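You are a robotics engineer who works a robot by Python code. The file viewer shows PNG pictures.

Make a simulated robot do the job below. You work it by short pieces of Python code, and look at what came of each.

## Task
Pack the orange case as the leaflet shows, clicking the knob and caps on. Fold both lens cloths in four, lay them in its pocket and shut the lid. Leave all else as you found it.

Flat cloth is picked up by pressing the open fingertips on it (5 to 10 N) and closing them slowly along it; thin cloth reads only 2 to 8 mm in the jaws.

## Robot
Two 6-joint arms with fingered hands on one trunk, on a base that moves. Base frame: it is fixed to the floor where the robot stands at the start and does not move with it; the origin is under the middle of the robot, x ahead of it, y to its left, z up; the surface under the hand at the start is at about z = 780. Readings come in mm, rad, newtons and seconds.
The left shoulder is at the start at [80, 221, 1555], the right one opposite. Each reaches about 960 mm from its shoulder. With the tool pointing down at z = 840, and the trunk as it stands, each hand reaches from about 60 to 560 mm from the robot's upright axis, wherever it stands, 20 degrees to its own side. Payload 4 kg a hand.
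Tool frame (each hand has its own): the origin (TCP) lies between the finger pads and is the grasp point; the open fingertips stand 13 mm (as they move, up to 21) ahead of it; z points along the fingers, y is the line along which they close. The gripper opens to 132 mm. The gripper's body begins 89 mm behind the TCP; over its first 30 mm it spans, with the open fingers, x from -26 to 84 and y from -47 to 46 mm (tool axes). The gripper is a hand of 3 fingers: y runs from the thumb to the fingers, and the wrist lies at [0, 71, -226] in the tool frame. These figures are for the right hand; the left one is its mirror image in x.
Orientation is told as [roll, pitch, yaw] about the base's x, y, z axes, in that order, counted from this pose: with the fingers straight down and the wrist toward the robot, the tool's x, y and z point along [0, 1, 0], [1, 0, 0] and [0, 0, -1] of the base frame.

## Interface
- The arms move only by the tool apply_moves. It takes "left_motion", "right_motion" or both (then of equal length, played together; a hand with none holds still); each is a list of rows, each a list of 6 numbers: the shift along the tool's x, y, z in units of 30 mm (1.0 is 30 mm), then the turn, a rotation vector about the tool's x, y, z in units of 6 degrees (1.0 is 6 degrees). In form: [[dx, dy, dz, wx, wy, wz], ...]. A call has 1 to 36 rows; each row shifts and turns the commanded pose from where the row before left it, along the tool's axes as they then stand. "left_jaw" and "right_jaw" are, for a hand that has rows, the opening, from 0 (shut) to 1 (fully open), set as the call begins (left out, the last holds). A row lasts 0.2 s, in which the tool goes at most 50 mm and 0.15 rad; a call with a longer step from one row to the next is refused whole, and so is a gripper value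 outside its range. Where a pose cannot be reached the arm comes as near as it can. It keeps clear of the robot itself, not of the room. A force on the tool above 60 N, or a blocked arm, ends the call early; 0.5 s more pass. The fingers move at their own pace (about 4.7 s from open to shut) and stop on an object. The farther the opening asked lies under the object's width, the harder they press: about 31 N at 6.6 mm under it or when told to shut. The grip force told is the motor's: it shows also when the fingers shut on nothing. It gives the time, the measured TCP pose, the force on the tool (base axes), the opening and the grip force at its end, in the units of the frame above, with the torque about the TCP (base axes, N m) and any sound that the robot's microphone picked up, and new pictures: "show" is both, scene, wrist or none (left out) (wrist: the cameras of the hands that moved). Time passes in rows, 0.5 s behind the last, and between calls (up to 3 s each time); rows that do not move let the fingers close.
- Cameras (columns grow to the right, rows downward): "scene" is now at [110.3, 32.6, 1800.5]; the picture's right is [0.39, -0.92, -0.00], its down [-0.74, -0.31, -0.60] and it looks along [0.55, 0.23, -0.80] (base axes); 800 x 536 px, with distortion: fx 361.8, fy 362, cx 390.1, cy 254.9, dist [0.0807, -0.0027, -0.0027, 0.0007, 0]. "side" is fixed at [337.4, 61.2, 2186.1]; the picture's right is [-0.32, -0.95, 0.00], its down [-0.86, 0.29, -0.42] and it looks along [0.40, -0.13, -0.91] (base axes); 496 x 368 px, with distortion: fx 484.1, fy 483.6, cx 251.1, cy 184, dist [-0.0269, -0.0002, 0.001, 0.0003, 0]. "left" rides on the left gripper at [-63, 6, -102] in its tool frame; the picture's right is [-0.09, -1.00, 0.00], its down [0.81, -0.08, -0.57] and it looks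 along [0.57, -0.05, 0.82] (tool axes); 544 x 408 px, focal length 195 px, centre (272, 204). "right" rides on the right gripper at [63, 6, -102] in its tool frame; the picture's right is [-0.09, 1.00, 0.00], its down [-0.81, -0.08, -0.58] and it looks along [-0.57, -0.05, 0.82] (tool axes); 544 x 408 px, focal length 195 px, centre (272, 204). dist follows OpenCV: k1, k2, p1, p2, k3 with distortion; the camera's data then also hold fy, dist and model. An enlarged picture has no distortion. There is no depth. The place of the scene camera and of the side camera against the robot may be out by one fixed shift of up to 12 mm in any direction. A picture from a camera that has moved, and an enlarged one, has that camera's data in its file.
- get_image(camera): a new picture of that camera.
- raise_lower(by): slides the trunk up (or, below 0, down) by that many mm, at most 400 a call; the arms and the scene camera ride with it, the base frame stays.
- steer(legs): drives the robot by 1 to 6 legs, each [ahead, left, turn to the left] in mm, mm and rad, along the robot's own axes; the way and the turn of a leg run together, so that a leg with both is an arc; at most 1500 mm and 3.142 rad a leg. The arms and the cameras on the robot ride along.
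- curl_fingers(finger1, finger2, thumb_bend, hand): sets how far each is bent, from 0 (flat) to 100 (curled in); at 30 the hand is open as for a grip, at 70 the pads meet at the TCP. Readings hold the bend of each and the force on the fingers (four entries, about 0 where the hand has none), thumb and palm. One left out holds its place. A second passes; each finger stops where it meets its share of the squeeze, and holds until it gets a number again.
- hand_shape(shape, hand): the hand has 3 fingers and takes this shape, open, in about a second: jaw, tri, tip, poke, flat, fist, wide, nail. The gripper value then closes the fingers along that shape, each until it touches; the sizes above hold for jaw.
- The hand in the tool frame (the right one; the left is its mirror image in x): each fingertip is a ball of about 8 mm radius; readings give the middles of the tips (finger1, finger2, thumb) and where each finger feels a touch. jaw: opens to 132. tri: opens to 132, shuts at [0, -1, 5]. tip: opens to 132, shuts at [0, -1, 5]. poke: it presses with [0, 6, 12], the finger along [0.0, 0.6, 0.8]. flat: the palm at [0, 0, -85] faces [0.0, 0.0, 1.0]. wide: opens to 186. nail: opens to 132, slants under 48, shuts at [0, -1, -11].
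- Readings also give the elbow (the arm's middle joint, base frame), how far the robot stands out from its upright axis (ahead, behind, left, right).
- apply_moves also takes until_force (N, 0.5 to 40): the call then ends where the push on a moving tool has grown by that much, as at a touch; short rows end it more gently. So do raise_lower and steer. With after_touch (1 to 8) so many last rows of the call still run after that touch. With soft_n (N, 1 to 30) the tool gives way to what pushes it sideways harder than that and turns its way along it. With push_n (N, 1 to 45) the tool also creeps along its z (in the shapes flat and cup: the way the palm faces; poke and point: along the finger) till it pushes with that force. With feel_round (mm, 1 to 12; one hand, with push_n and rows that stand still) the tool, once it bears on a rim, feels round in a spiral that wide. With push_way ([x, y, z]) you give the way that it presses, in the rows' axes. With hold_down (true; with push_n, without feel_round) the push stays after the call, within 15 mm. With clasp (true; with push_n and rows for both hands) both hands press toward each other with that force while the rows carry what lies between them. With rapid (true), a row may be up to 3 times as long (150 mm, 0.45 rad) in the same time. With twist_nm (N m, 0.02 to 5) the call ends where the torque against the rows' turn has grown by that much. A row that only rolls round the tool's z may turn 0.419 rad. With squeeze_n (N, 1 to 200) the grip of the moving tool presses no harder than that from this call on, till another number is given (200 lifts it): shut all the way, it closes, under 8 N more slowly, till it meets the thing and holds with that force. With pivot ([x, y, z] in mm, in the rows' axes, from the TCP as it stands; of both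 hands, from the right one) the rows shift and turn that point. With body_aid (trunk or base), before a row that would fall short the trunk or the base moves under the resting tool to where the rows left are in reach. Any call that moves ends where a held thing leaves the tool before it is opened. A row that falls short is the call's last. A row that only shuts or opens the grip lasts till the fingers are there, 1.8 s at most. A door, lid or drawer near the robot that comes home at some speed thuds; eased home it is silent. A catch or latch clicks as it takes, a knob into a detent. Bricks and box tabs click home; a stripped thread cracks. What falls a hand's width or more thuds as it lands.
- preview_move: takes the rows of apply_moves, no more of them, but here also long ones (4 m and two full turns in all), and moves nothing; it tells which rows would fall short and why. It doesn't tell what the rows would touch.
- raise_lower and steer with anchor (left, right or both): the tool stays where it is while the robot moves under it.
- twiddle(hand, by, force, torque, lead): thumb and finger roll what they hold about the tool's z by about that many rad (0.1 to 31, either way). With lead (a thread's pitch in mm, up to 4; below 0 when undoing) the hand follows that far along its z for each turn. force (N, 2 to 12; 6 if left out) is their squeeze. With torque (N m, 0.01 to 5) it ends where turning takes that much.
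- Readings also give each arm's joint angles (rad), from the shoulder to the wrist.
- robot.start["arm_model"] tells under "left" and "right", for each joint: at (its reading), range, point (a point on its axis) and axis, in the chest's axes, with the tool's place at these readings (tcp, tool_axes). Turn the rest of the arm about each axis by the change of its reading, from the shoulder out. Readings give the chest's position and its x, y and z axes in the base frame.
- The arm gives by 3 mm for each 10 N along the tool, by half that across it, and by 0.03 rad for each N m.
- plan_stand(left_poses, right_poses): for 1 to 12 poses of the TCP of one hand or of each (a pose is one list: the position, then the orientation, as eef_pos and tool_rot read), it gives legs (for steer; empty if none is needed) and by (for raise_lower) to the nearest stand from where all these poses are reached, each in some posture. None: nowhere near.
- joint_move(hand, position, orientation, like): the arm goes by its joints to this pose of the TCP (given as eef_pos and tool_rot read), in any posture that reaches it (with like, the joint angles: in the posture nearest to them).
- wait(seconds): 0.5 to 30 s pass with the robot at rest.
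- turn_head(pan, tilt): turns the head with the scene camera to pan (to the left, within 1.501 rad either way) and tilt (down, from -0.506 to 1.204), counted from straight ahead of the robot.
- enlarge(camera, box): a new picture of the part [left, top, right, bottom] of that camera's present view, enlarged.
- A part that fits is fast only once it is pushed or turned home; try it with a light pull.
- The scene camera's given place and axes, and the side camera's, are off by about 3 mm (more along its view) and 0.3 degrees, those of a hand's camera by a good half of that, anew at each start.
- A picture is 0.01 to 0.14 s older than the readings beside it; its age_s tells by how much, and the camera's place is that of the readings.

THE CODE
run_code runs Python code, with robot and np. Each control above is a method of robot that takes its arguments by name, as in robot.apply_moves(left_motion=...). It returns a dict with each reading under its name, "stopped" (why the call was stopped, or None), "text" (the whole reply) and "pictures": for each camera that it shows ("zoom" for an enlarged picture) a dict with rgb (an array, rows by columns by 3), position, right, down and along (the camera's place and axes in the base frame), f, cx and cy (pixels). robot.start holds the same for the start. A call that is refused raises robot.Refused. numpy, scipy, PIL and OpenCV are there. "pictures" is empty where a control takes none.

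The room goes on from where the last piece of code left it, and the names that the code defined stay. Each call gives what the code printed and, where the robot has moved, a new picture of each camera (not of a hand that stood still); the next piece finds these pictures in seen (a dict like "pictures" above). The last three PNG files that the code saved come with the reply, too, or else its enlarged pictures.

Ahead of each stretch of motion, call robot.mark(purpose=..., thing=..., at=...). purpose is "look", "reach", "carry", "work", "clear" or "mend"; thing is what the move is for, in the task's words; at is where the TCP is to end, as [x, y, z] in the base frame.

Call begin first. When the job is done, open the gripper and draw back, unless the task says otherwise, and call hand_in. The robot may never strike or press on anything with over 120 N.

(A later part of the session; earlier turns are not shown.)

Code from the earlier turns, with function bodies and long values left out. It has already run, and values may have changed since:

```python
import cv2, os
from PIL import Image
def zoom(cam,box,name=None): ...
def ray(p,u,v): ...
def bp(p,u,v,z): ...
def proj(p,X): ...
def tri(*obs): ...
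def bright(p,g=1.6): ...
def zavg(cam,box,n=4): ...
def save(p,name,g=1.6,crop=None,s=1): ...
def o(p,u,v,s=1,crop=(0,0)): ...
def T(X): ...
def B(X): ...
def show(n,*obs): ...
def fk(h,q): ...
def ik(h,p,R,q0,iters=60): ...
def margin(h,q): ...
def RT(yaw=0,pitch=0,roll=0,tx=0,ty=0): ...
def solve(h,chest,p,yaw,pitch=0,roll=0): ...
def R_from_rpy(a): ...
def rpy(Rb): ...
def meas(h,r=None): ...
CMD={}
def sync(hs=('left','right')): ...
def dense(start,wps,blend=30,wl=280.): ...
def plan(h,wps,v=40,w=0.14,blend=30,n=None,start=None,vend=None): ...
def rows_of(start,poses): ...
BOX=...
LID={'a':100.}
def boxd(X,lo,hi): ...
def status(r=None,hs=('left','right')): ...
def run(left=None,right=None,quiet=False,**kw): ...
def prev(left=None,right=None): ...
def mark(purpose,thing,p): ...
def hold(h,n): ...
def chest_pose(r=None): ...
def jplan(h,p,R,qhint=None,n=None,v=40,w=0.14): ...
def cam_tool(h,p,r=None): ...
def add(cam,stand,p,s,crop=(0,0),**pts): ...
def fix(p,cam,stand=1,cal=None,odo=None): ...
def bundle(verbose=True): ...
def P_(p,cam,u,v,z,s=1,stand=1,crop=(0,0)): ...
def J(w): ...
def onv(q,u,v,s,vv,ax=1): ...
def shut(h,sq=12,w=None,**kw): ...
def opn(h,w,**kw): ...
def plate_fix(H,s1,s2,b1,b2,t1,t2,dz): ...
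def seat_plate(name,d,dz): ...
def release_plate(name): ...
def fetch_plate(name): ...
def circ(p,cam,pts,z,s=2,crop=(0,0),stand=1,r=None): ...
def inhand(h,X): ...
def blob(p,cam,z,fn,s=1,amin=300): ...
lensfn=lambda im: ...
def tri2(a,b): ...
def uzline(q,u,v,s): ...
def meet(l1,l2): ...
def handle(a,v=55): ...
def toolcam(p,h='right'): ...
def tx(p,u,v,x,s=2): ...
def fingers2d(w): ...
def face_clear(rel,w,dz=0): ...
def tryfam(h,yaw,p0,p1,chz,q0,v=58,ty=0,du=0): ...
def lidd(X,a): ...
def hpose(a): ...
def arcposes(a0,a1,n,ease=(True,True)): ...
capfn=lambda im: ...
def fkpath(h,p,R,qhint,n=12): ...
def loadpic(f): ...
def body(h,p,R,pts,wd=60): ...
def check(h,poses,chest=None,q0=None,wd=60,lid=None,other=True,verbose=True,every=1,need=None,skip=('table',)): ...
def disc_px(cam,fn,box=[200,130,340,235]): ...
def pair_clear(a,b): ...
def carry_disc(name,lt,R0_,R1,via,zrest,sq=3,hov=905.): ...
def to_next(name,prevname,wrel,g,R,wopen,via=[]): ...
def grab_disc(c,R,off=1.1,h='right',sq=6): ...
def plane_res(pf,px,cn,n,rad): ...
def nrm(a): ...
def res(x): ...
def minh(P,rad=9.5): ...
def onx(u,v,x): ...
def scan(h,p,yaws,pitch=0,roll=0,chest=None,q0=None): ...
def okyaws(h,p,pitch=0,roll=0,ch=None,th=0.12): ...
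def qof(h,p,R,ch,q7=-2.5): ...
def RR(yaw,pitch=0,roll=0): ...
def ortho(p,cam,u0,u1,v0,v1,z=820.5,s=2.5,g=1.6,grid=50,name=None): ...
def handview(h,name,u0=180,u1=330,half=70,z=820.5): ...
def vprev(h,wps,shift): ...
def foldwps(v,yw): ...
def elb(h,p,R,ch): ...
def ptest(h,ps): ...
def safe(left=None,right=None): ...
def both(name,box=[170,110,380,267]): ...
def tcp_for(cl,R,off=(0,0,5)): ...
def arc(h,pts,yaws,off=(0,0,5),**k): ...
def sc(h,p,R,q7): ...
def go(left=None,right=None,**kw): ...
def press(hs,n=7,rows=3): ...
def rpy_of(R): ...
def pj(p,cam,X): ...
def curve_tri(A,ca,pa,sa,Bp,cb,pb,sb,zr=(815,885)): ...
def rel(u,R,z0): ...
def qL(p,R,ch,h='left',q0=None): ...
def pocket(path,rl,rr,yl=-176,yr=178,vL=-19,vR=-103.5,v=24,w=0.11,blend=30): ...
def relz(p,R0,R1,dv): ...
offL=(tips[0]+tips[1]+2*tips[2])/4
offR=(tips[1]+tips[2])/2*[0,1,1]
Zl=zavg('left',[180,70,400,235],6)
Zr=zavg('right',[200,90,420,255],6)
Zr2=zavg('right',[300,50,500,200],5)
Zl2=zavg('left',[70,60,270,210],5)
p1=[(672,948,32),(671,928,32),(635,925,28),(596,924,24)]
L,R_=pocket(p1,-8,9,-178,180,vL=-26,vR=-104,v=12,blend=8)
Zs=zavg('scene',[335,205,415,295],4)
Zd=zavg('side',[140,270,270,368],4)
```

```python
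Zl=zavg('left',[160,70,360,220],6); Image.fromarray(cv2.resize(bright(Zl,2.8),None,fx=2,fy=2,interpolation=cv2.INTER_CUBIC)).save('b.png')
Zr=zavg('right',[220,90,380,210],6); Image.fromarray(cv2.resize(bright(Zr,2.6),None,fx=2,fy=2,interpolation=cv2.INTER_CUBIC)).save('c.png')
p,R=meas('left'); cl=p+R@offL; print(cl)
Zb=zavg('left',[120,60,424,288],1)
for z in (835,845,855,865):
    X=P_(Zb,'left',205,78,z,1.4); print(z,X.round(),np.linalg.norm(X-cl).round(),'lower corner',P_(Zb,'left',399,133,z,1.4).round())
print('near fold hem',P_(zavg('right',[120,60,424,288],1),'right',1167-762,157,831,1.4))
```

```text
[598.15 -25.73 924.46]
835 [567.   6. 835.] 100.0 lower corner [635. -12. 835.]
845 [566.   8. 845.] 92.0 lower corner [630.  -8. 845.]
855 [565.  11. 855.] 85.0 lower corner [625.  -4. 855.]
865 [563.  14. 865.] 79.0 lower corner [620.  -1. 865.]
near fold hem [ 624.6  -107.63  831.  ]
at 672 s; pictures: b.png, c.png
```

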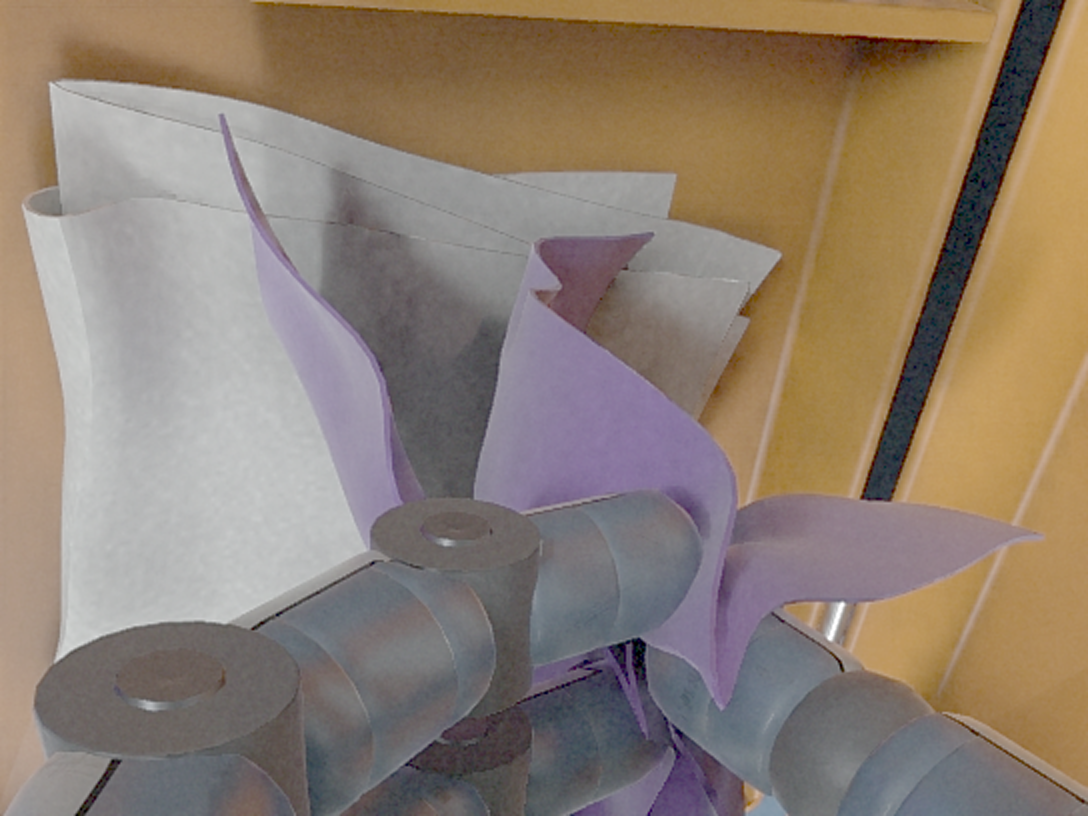

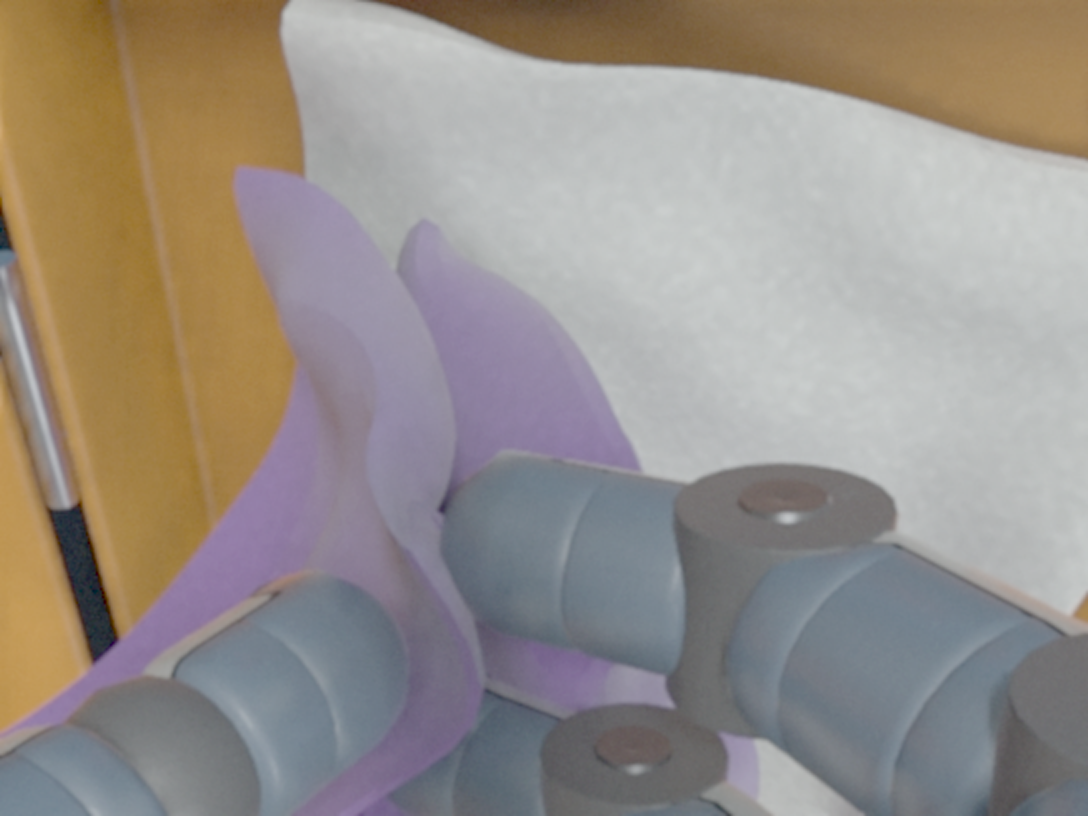

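```python
def pair2(lp,rp,v=12,blend=10,D=78.0,rl=-8,rr=9,sag=3.5):
    from scipy.interpolate import interp1d
    cl0=CMD['left'][0]+CMD['left'][1]@offL; cr0=CMD['right'][0]+CMD['right'][1]@offR
    pit=lambda R: np.degrees(np.arctan2(R[0,2],-R[2,2]))
    A=np.array([[*cl0,pit(CMD['left'][1]),cr0[0],cr0[2],pit(CMD['right'][1])]]+[list(a)+list(b) for a,b in zip(lp,rp)],float)
    s=np.r_[0,np.cumsum(np.linalg.norm(np.diff(A[:,:3],axis=0),axis=1))]
    ss=np.arange(0,s[-1]+0.25,0.5); Dn=interp1d(s,A,axis=0)(np.minimum(ss,s[-1]))
    k=int(blend*2)|1; pad=np.vstack([2*Dn[0]-Dn[k//2:0:-1],Dn,2*Dn[-1]-Dn[-2:-k//2-1:-1]]); Dn=np.array([pad[i:i+k].mean(0) for i in range(len(Dn))])
    N=int(np.ceil(s[-1]/v+1.4)); wt=np.ones(N); wt[0]=.5; wt[-1]=.35; wt[-2]=.75
    idx=np.round(np.cumsum(wt)/wt.sum()*(len(Dn)-1)).astype(int); L=[];R_=[]
    for a in Dn[idx]:
        Rl_=RT(-178,a[3],rl); Rr_=RT(180,a[6],rr); dv=np.sqrt(D*D-(a[0]-3-a[4])**2-(a[2]-a[5]+sag)**2)
        L.append((tcp_for(a[:3],Rl_,offL),Rl_)); R_.append((tcp_for((a[4],a[1]-dv,a[5]),Rr_,offR),Rr_))
    return L,R_
lp=[(632,-28,944,30),(668,-28,940,33),(671,-28,908,33),(630,-28,907,30),(584,-27,905,24)]
rp=[(626,927,29),(660,929,32),(664,926,32),(626,924,29),(581,917,24)]
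L,R_=pair2(lp,rp,v=13,blend=12)
for a,b in zip(L,R_): print((a[0]+a[1]@offL).round(),(b[0]+b[1]@offR).round())
check('left',L,wd=5,need=8); check('right',R_,wd=5,need=8); pair_clear(L,R_); safe(L,R_)
mark('mend','purple lens cloth',L[-1][0])
r=run(L,R_)
both('b.png',box=[120,60,424,288])
Zs=zavg('scene',[335,205,415,295],4); Image.fromarray(bright(Zs,1.8)).save('a.png')
Zl=zavg('left',[160,50,360,200],6); Image.fromarray(cv2.resize(bright(Zl,2.8),None,fx=2,fy=2,interpolation=cv2.INTER_CUBIC)).save('c.png')
```

```text
[604. -26. 927.] [ 600. -104.  924.]
[614. -27. 934.] [ 610. -104.  925.]
[625. -28. 940.] [ 620. -104.  926.]
[636. -28. 943.] [ 630. -103.  927.]
[649. -28. 942.] [ 642. -104.  928.]
[661. -28. 941.] [ 654. -104.  929.]
[668. -28. 935.] [ 661. -105.  929.]
[670. -28. 922.] [ 662. -106.  927.]
[670. -28. 910.] [ 663. -105.  926.]
[660. -28. 908.] [ 654. -105.  925.]
[648. -28. 907.] [ 643. -105.  925.]
[635. -28. 907.] [ 631. -105.  924.]
[623. -28. 907.] [ 619. -105.  923.]
[610. -28. 906.] [ 606. -105.  921.]
[598. -27. 906.] [ 595. -105.  919.]
[588. -27. 905.] [ 585. -105.  918.]
[584. -27. 905.] [ 581. -105.  917.]
left 17 rows; ikerr 0.0 margin 0.66 dq 0.13 {'back': (33, 'tip'), 'lid': (33, 'tip'), 'other': (35, 'tip')} q [-0.37 -0.09  0.    1.54 -0.65 -0.42 -2.25]
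right 17 rows; ikerr 0.0 margin 0.82 dq 0.06 {'lid': (32, 'finger'), 'other': (36, 'tip')} q [-0.5  -0.03  0.    1.52 -0.73 -0.51 -2.16]
arms clear by 31
left at [576.89 -26.57 907.2 ] cmd-err [0.32 0.18 1.23] [-0.37 -0.09 -0.23] F [ 1.86 -3.18 -1.1 ] w 0.0 g 19.9
right at [ 582.2  -105.42  917.8 ] cmd-err [ 1.12 -0.14 -4.43] [-0.37  0.39  0.04] F [0.57 2.23 1.  ] w 1.2 g 17.9
t 675.6 chest z 1537.5 stopped: None ["left joints allow a turn about the tool's z of: [0.0, -1.047]", "right joints allow a turn about the tool's z of: [5.585, -0.175]"]
at 676 s; pictures: scene, right, left, side, b.png, a.png, c.png
```

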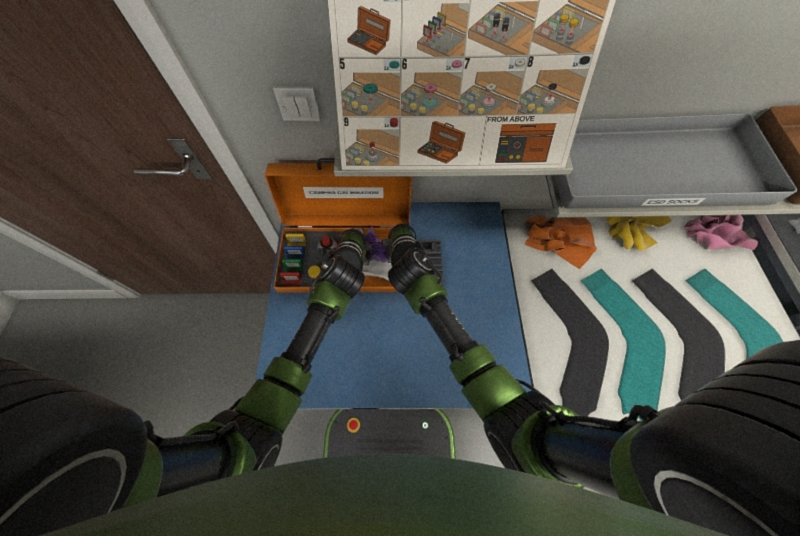

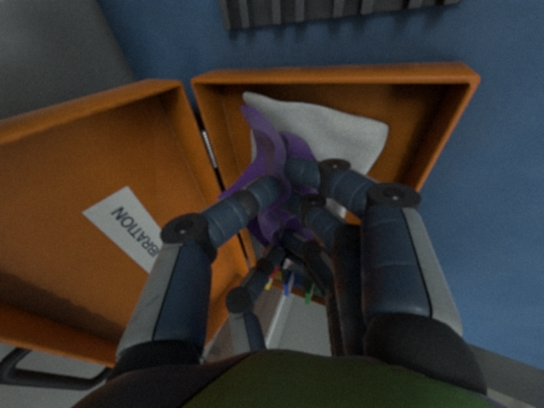

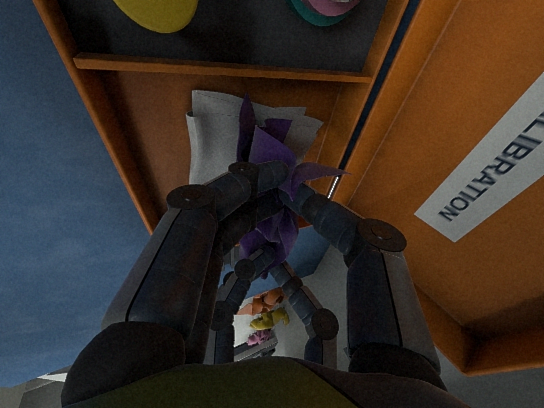

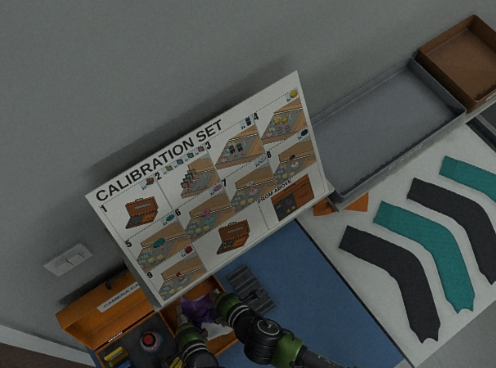

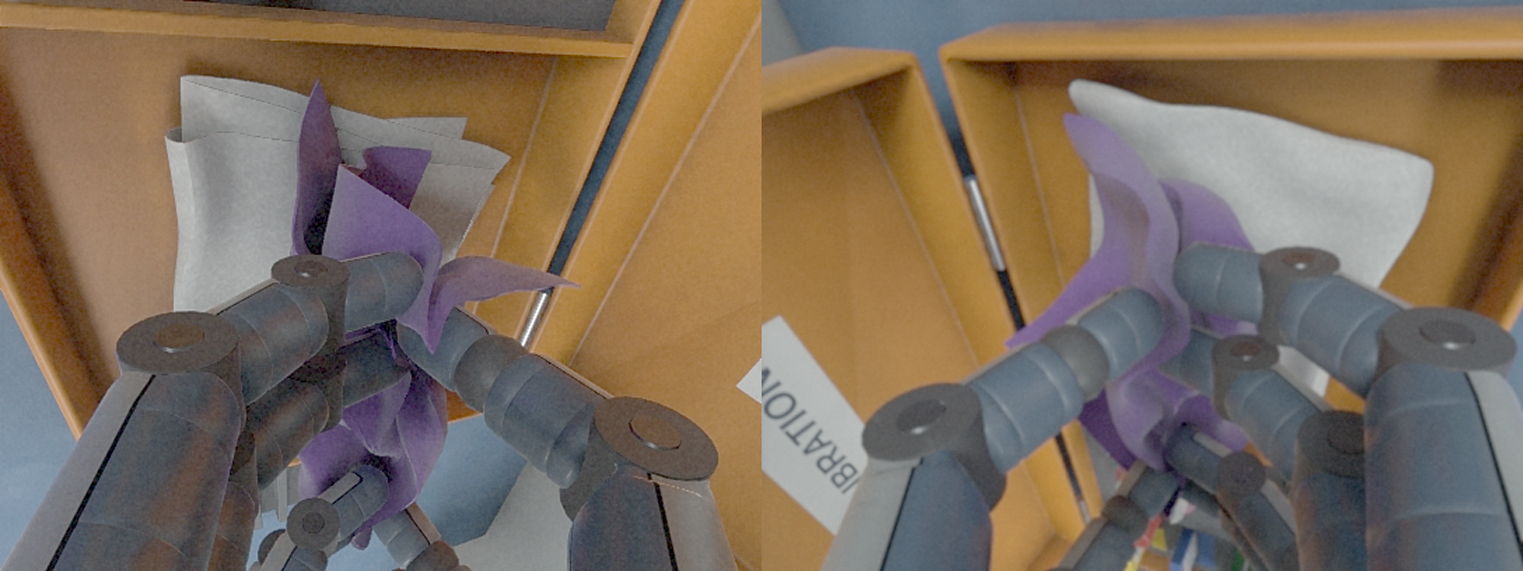

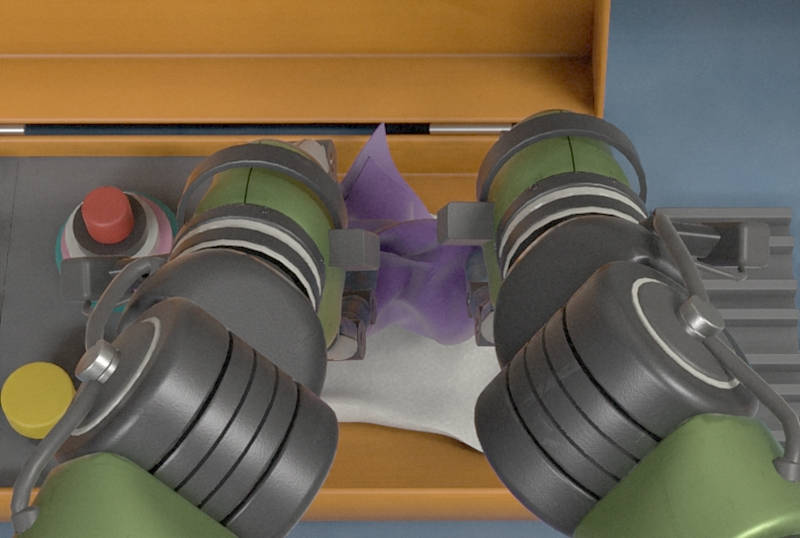

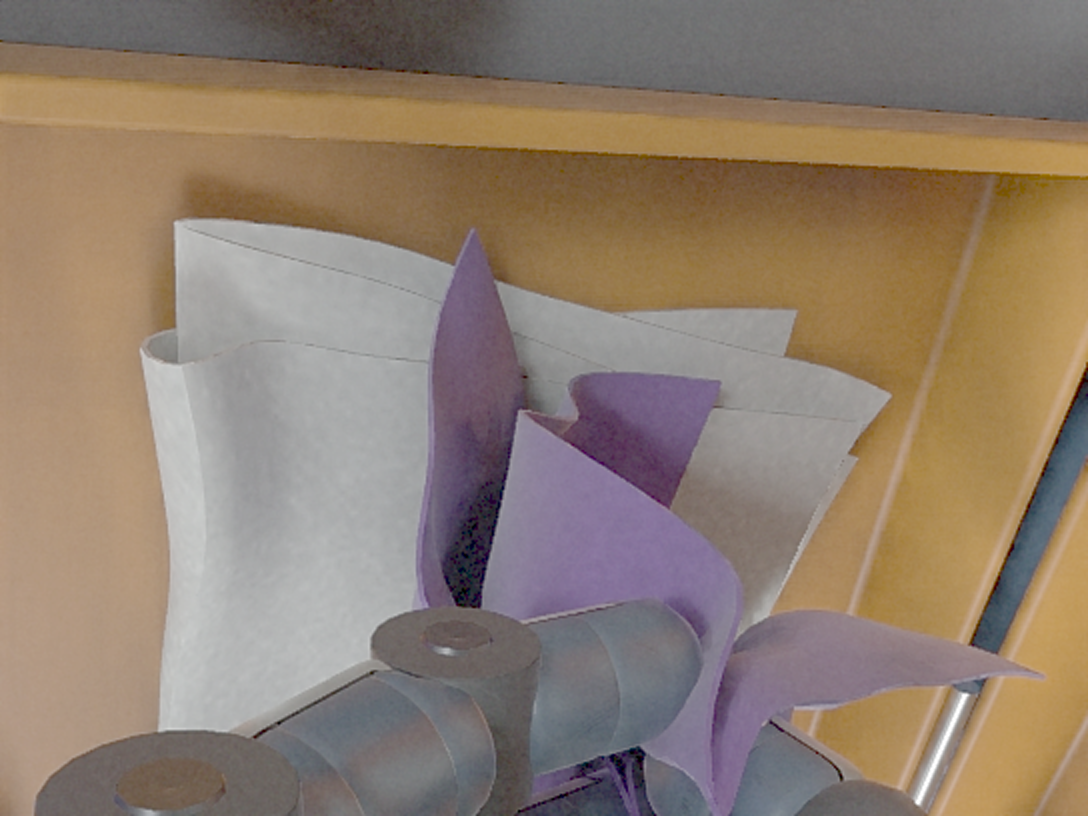

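```python
p,R=meas('left'); cl=p+R@offL; print(cl)
for z in (828,835,845):
    X=P_(Zl,'left',472,230,z,2); print(z,X.round(),np.linalg.norm(X-cl).round(),'lower corner',P_(Zl,'left',720,381,z,2).round())
Zr=zavg('right',[210,80,390,215],6); Image.fromarray(cv2.resize(bright(Zr,2.8),None,fx=2,fy=2,interpolation=cv2.INTER_CUBIC)).save('c.png')
Zd=zavg('side',[170,285,230,345],6); Image.fromarray(cv2.resize(bright(Zd,2.2),None,fx=2,fy=2,interpolation=cv2.INTER_CUBIC)).save('b.png')
lp=[(566,-27,899,20),(543,-27,884,14),(530,-27,868,9),(528,-27,850,6)]
rp=[(561,908,20),(540,890,14),(528,873,9),(526,855,6)]
L,R_=pair2(lp,rp,v=10,blend=10)
check('left',L,wd=25); check('right',R_,wd=25); pair_clear(L,R_); print(ptest('left',L),ptest('right',R_))
```

```text
[584.32 -26.86 906.25]
828 [585.   7. 828.] 85.0 lower corner [630. -15. 828.]
835 [582.   9. 835.] 80.0 lower corner [625. -12. 835.]
845 [579.  12. 845.] 73.0 lower corner [619.  -8. 845.]
left 10 rows; ikerr 0.0 margin 0.48 dq 0.06 {'table': (14, 'tip'), 'front': (-5, 'finger'), 'div': (32, 'finger'), 'parts': (39, 'cam'), 'other': (34, 'tip')} q [-0.37 -0.06  0.    1.47 -0.3  -0.64 -2.52]
right 10 rows; ikerr 0.0 margin 0.61 dq 0.05 {'table': (21, 'tip'), 'front': (-1, 'finger'), 'rwall': (19, 'finger'), 'other': (32, 'tip')} q [-0.49  0.01  0.    1.41 -0.38 -0.67 -2.39]
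arms clear by 33
ok ok
at 676 s; pictures: scene, side, c.png, b.png
```

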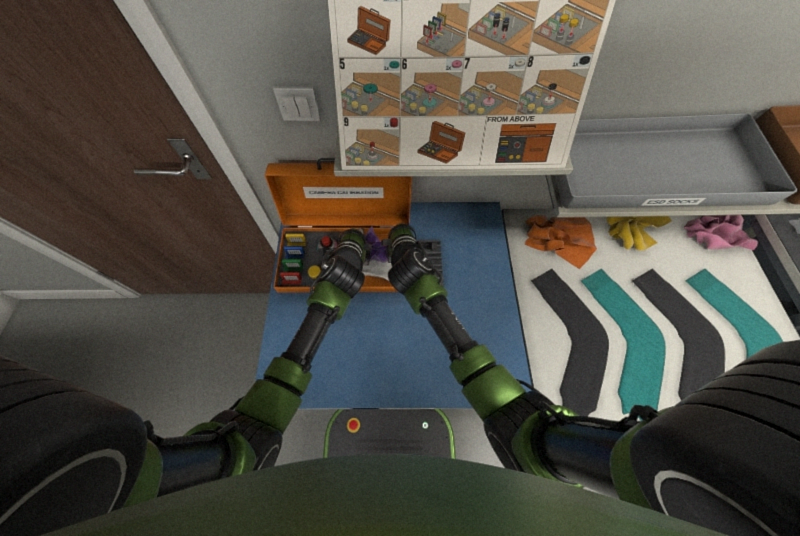

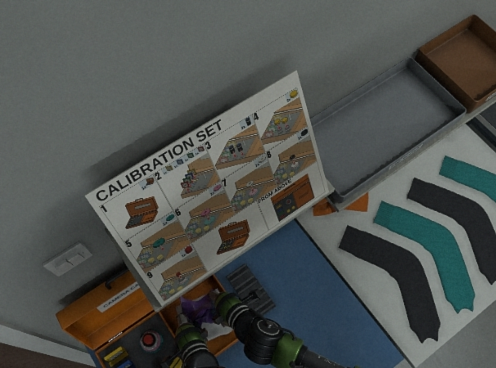

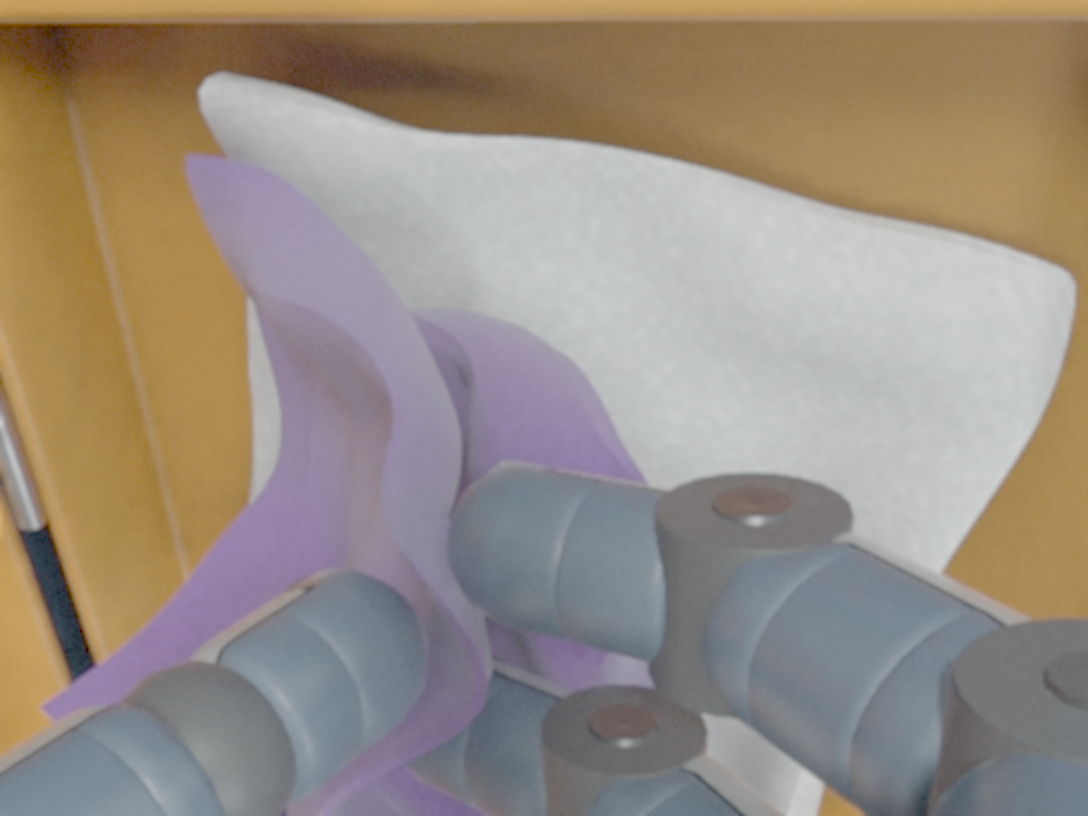

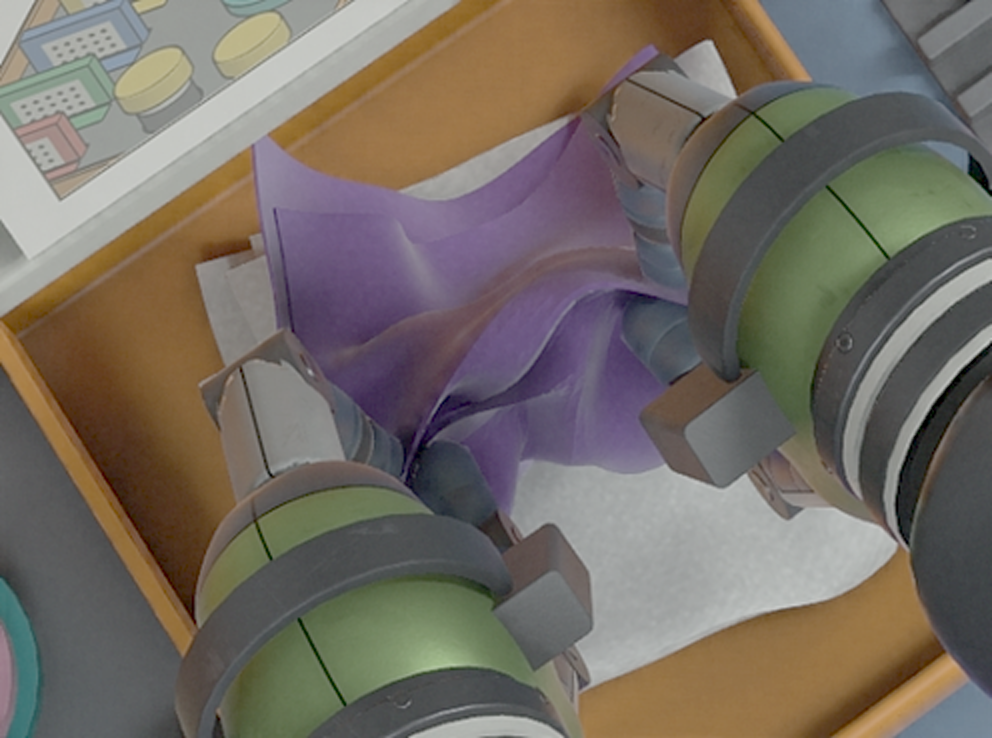

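```python
lp=[(566,-27,899,20),(545,-27,885,13),(533,-27,869,7),(536,-27,851,4)]
rp=[(561,908,20),(541,891,13),(530,874,7),(532,856,4)]
L,R_=pair2(lp,rp,v=10,blend=10)
check('left',L,wd=3,need=4); check('right',R_,wd=3,need=4); safe(L,R_)
mark('carry','purple lens cloth',L[-1][0])
r=run(L,R_,until_force=12)
both('b.png',box=[120,60,424,288])
Zs=zavg('scene',[335,215,415,300],4); Image.fromarray(bright(Zs,1.8)).save('a.png')
Zd=zavg('side',[170,285,230,345],6); Image.fromarray(cv2.resize(bright(Zd,2.2),None,fx=2,fy=2,interpolation=cv2.INTER_CUBIC)).save('c.png')
```

```text
left 10 rows; ikerr 0.0 margin 0.43 dq 0.06 {'table': (17, 'tip'), 'front': (1, 'finger'), 'div': (32, 'finger'), 'other': (35, 'wrist')} q [-0.35 -0.03  0.    1.45 -0.26 -0.67 -2.57]
Traceback (most recent call last):
  File "code283", line 4, in <module>
    check('left',L,wd=3,need=4); check('right',R_,wd=3,need=4); safe(L,R_)
    ~~~~~^^^^^^^^^^^^^^^^^^^^^^
  File "code71", line 18, in check
    if need is not None: assert ee<0.01 and mm>0.02 and all(v[0]>=need for k,v in best.items() if k not in skip),'clearance'
                                ^^^^^^^^^^^^^^^^^^^^^^^^^^^^^^^^^^^^^^^^^^^^^^^^^^^^^^^^^^^^^^^^^^^^^^^^^^^^^^^^
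AssertionError: clearance
at 676 s; pictures: none, as the robot has not moved
```

```python
for uf,pf in ((538,0),(540,2),(536,-4)):
    lp=[(566,-27,899,19),(545,-27,886,10),(uf-2,-27,870,pf+2),(uf,-27,851,pf)]
    rp=[(561,908,19),(541,892,10),(uf-5,875,pf+2),(uf-3,856,pf)]
    L,R_=pair2(lp,rp,v=10,blend=10)
    check('left',L,wd=3); check('right',R_,wd=3); check('left',L[-1:],wd=21)
```

```text
left 10 rows; ikerr 0.0 margin 0.38 dq 0.07 {'table': (18, 'tip'), 'front': (4, 'finger'), 'div': (32, 'finger'), 'other': (34, 'tip')} q [-0.33  0.01  0.    1.42 -0.19 -0.75 -2.63]
right 10 rows; ikerr 0.0 margin 0.49 dq 0.08 {'table': (24, 'tip'), 'front': (12, 'finger'), 'rwall': (19, 'tip'), 'other': (31, 'tip')} q [-0.45  0.08  0.    1.36 -0.25 -0.76 -2.51]
left 1 rows; ikerr 0.0 margin 0.38 dq 0.44 {'table': (18, 'tip'), 'front': (-1, 'finger'), 'div': (32, 'finger')} q [-0.33  0.01  0.    1.42 -0.19 -0.75 -2.63]
left 10 rows; ikerr 0.0 margin 0.4 dq 0.07 {'table': (17, 'tip'), 'front': (5, 'finger'), 'div': (32, 'finger'), 'other': (34, 'tip')} q [-0.34 -0.    0.    1.43 -0.22 -0.71 -2.6 ]
right 10 rows; ikerr 0.0 margin 0.52 dq 0.07 {'table': (23, 'tip'), 'front': (13, 'finger'), 'rwall': (19, 'tip'), 'other': (31, 'tip')} q [-0.46  0.07  0.    1.36 -0.29 -0.72 -2.48]
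left 1 rows; ikerr 0.0 margin 0.4 dq 0.41 {'table': (17, 'tip'), 'front': (-1, 'finger'), 'div': (32, 'finger'), 'other': (39, 'wrist')} q [-0.34 -0.    0.    1.43 -0.22 -0.71 -2.6 ]
left 10 rows; ikerr 0.0 margin 0.34 dq 0.09 {'table': (19, 'tip'), 'front': (5, 'finger'), 'div': (32, 'tip'), 'other': (35, 'wrist')} q [-0.32  0.05  0.    1.39 -0.14 -0.82 -2.67]
right 10 rows; ikerr 0.0 margin 0.44 dq 0.1 {'table': (24, 'tip'), 'front': (13, 'finger'), 'rwall': (19, 'tip'), 'other': (31, 'tip')} q [-0.44  0.11  0.    1.33 -0.19 -0.82 -2.56]
left 1 rows; ikerr 0.0 margin 0.34 dq 0.49 {'table': (20, 'tip'), 'front': (2, 'finger'), 'div': (32, 'tip')} q [-0.32  0.05  0.    1.39 -0.14 -0.82 -2.67]
at 676 s; pictures: none, as the robot has not moved
```

```python
uf,pf=539,-2
lp=[(566,-27,899,19),(545,-27,886,10),(uf-3,-27,870,pf+3),(uf,-27,851,pf)]
rp=[(561,908,19),(540,892,11),(uf-8,875,pf+4),(uf-6,855,pf+2)]
L,R_=pair2(lp,rp,v=10,blend=10)
check('left',L,wd=3,need=3); check('right',R_,wd=3,need=3); safe(L,R_)
mark('carry','purple lens cloth',L[-1][0])
r=run(L,R_,until_force=12)
both('b.png',box=[120,60,424,288])
Zs=zavg('scene',[335,215,415,300],4); Image.fromarray(bright(Zs,1.8)).save('a.png')
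Zd=zavg('side',[170,285,230,345],6); Image.fromarray(cv2.resize(bright(Zd,2.2),None,fx=2,fy=2,interpolation=cv2.INTER_CUBIC)).save('c.png')
```

```text
left 10 rows; ikerr 0.0 margin 0.35 dq 0.07 {'table': (18, 'tip'), 'front': (6, 'finger'), 'div': (32, 'tip'), 'other': (34, 'tip')} q [-0.33  0.04  0.    1.4  -0.17 -0.78 -2.65]
right 10 rows; ikerr 0.0 margin 0.5 dq 0.08 {'table': (22, 'tip'), 'front': (10, 'finger'), 'rwall': (19, 'tip'), 'other': (31, 'tip')} q [-0.45  0.08  0.    1.36 -0.26 -0.76 -2.51]
left at [532.71 -26.84 855.7 ] cmd-err [-0.04 -0.09  0.58] [-0.09 -0.1  -0.28] F [-0.23 -2.13  0.6 ] w 0.0 g 20.3
right at [ 535.85 -106.28  856.1 ] cmd-err [ 0.65 -0.59 -3.64] [-0.29  0.17  0.09] F [0.47 2.57 0.9 ] w 1.2 g 17.7
t 679.6 chest z 1537.5 stopped: None ["left joints allow a turn about the tool's z of: [0.175, -5.76]", "right joints allow a turn about the tool's z of: [5.76, -0.175]"]
at 680 s; pictures: scene, right, left, side, b.png, a.png, c.png
```

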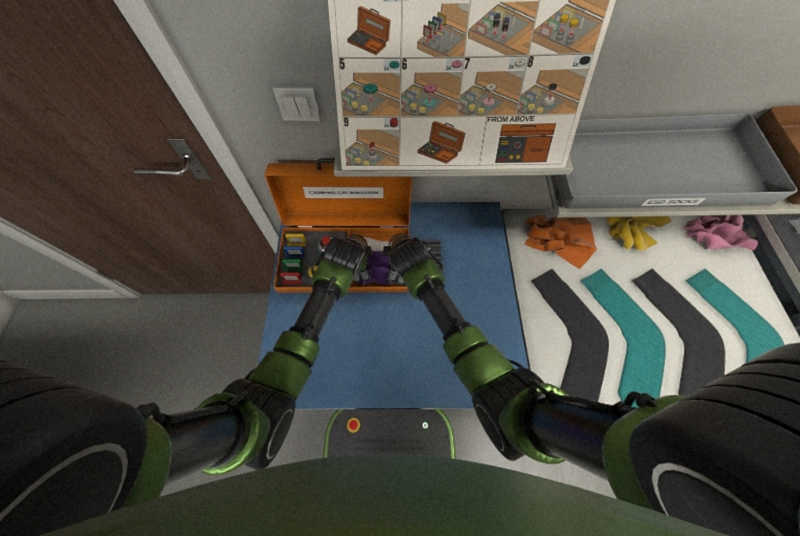

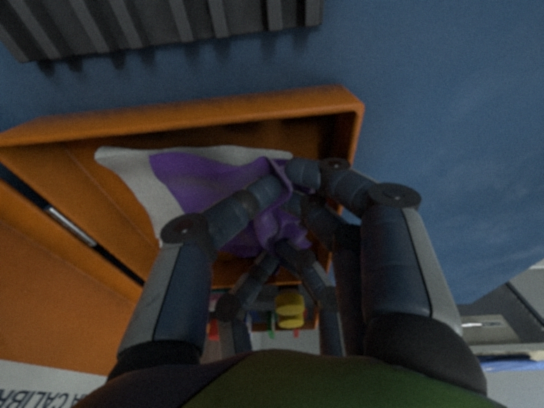

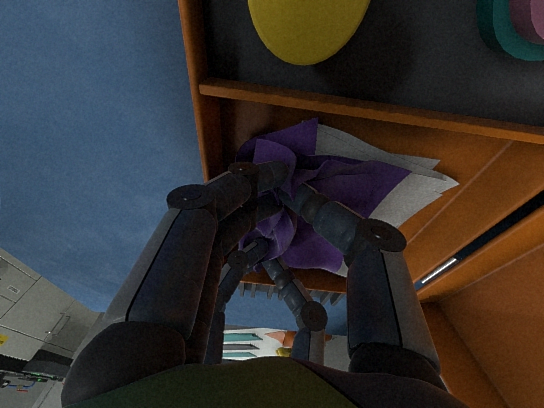

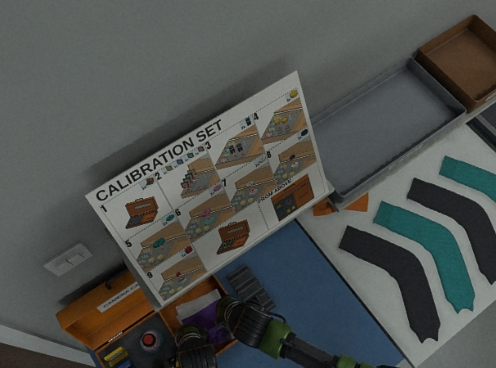

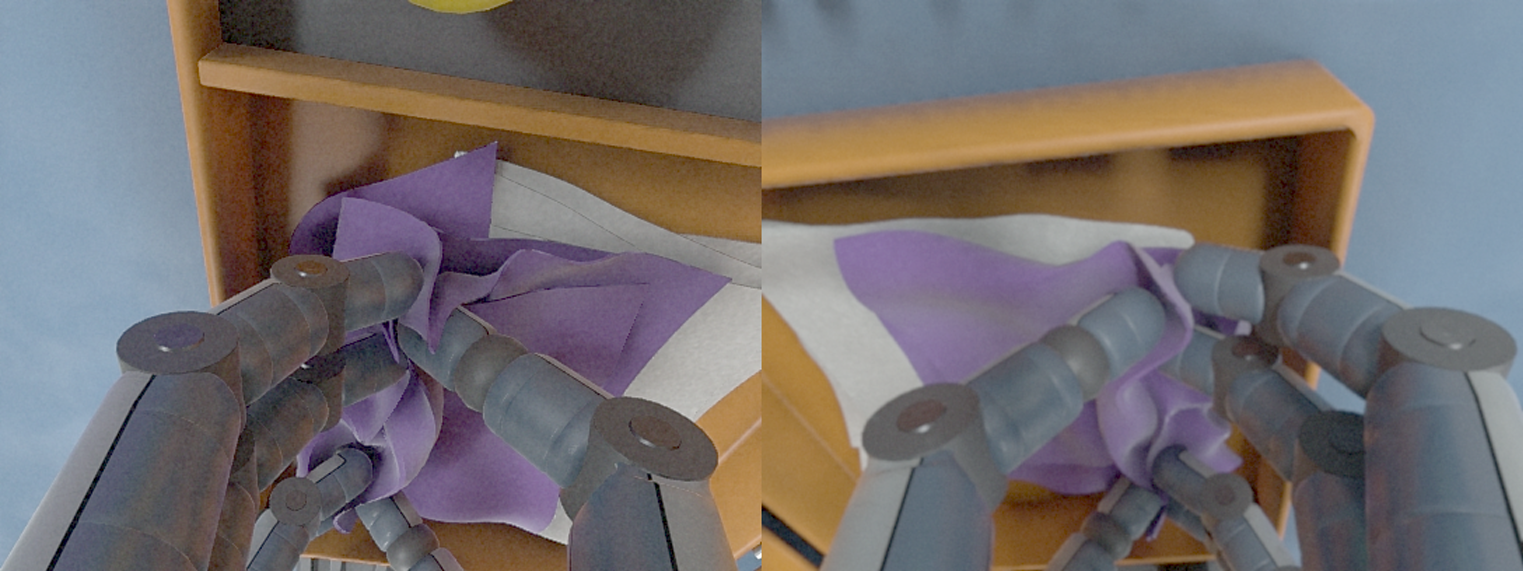

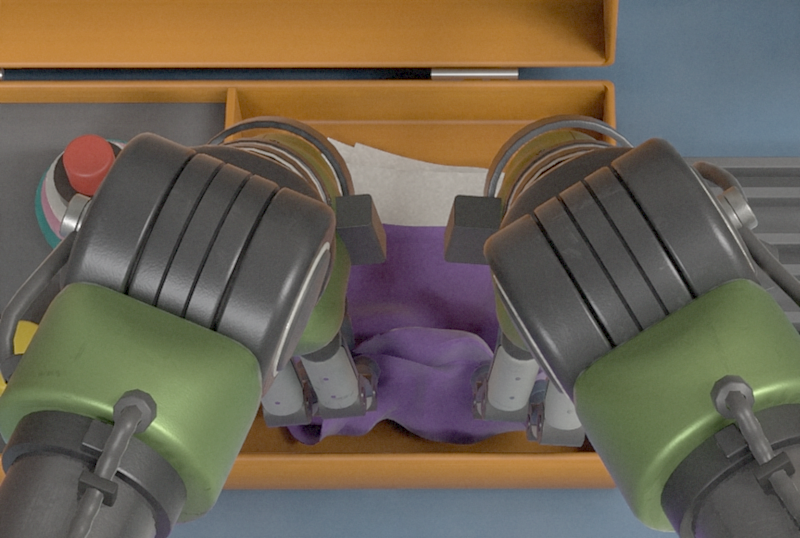

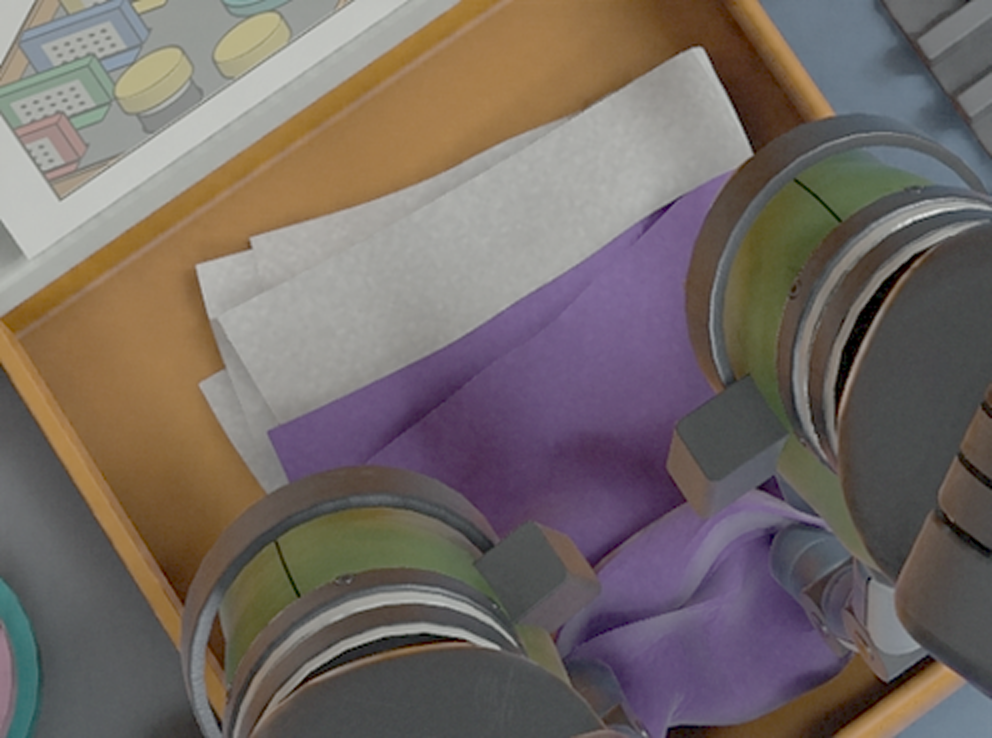

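```python
Zl=zavg('left',[220,100,430,257],8); Image.fromarray(cv2.resize(bright(Zl,3.2),None,fx=2.2,fy=2.2,interpolation=cv2.INTER_CUBIC)).save('b.png')
ortho(Zl,'left',490,660,-110,40,z=836,s=5,g=3.0,grid=25,name='a.png')
Zr=zavg('right',[130,120,340,277],8); Image.fromarray(cv2.resize(bright(Zr,2.8),None,fx=2,fy=2,interpolation=cv2.INTER_CUBIC)).save('c.png')
```

```text
at 680 s; pictures: b.png, a.png, c.png
```

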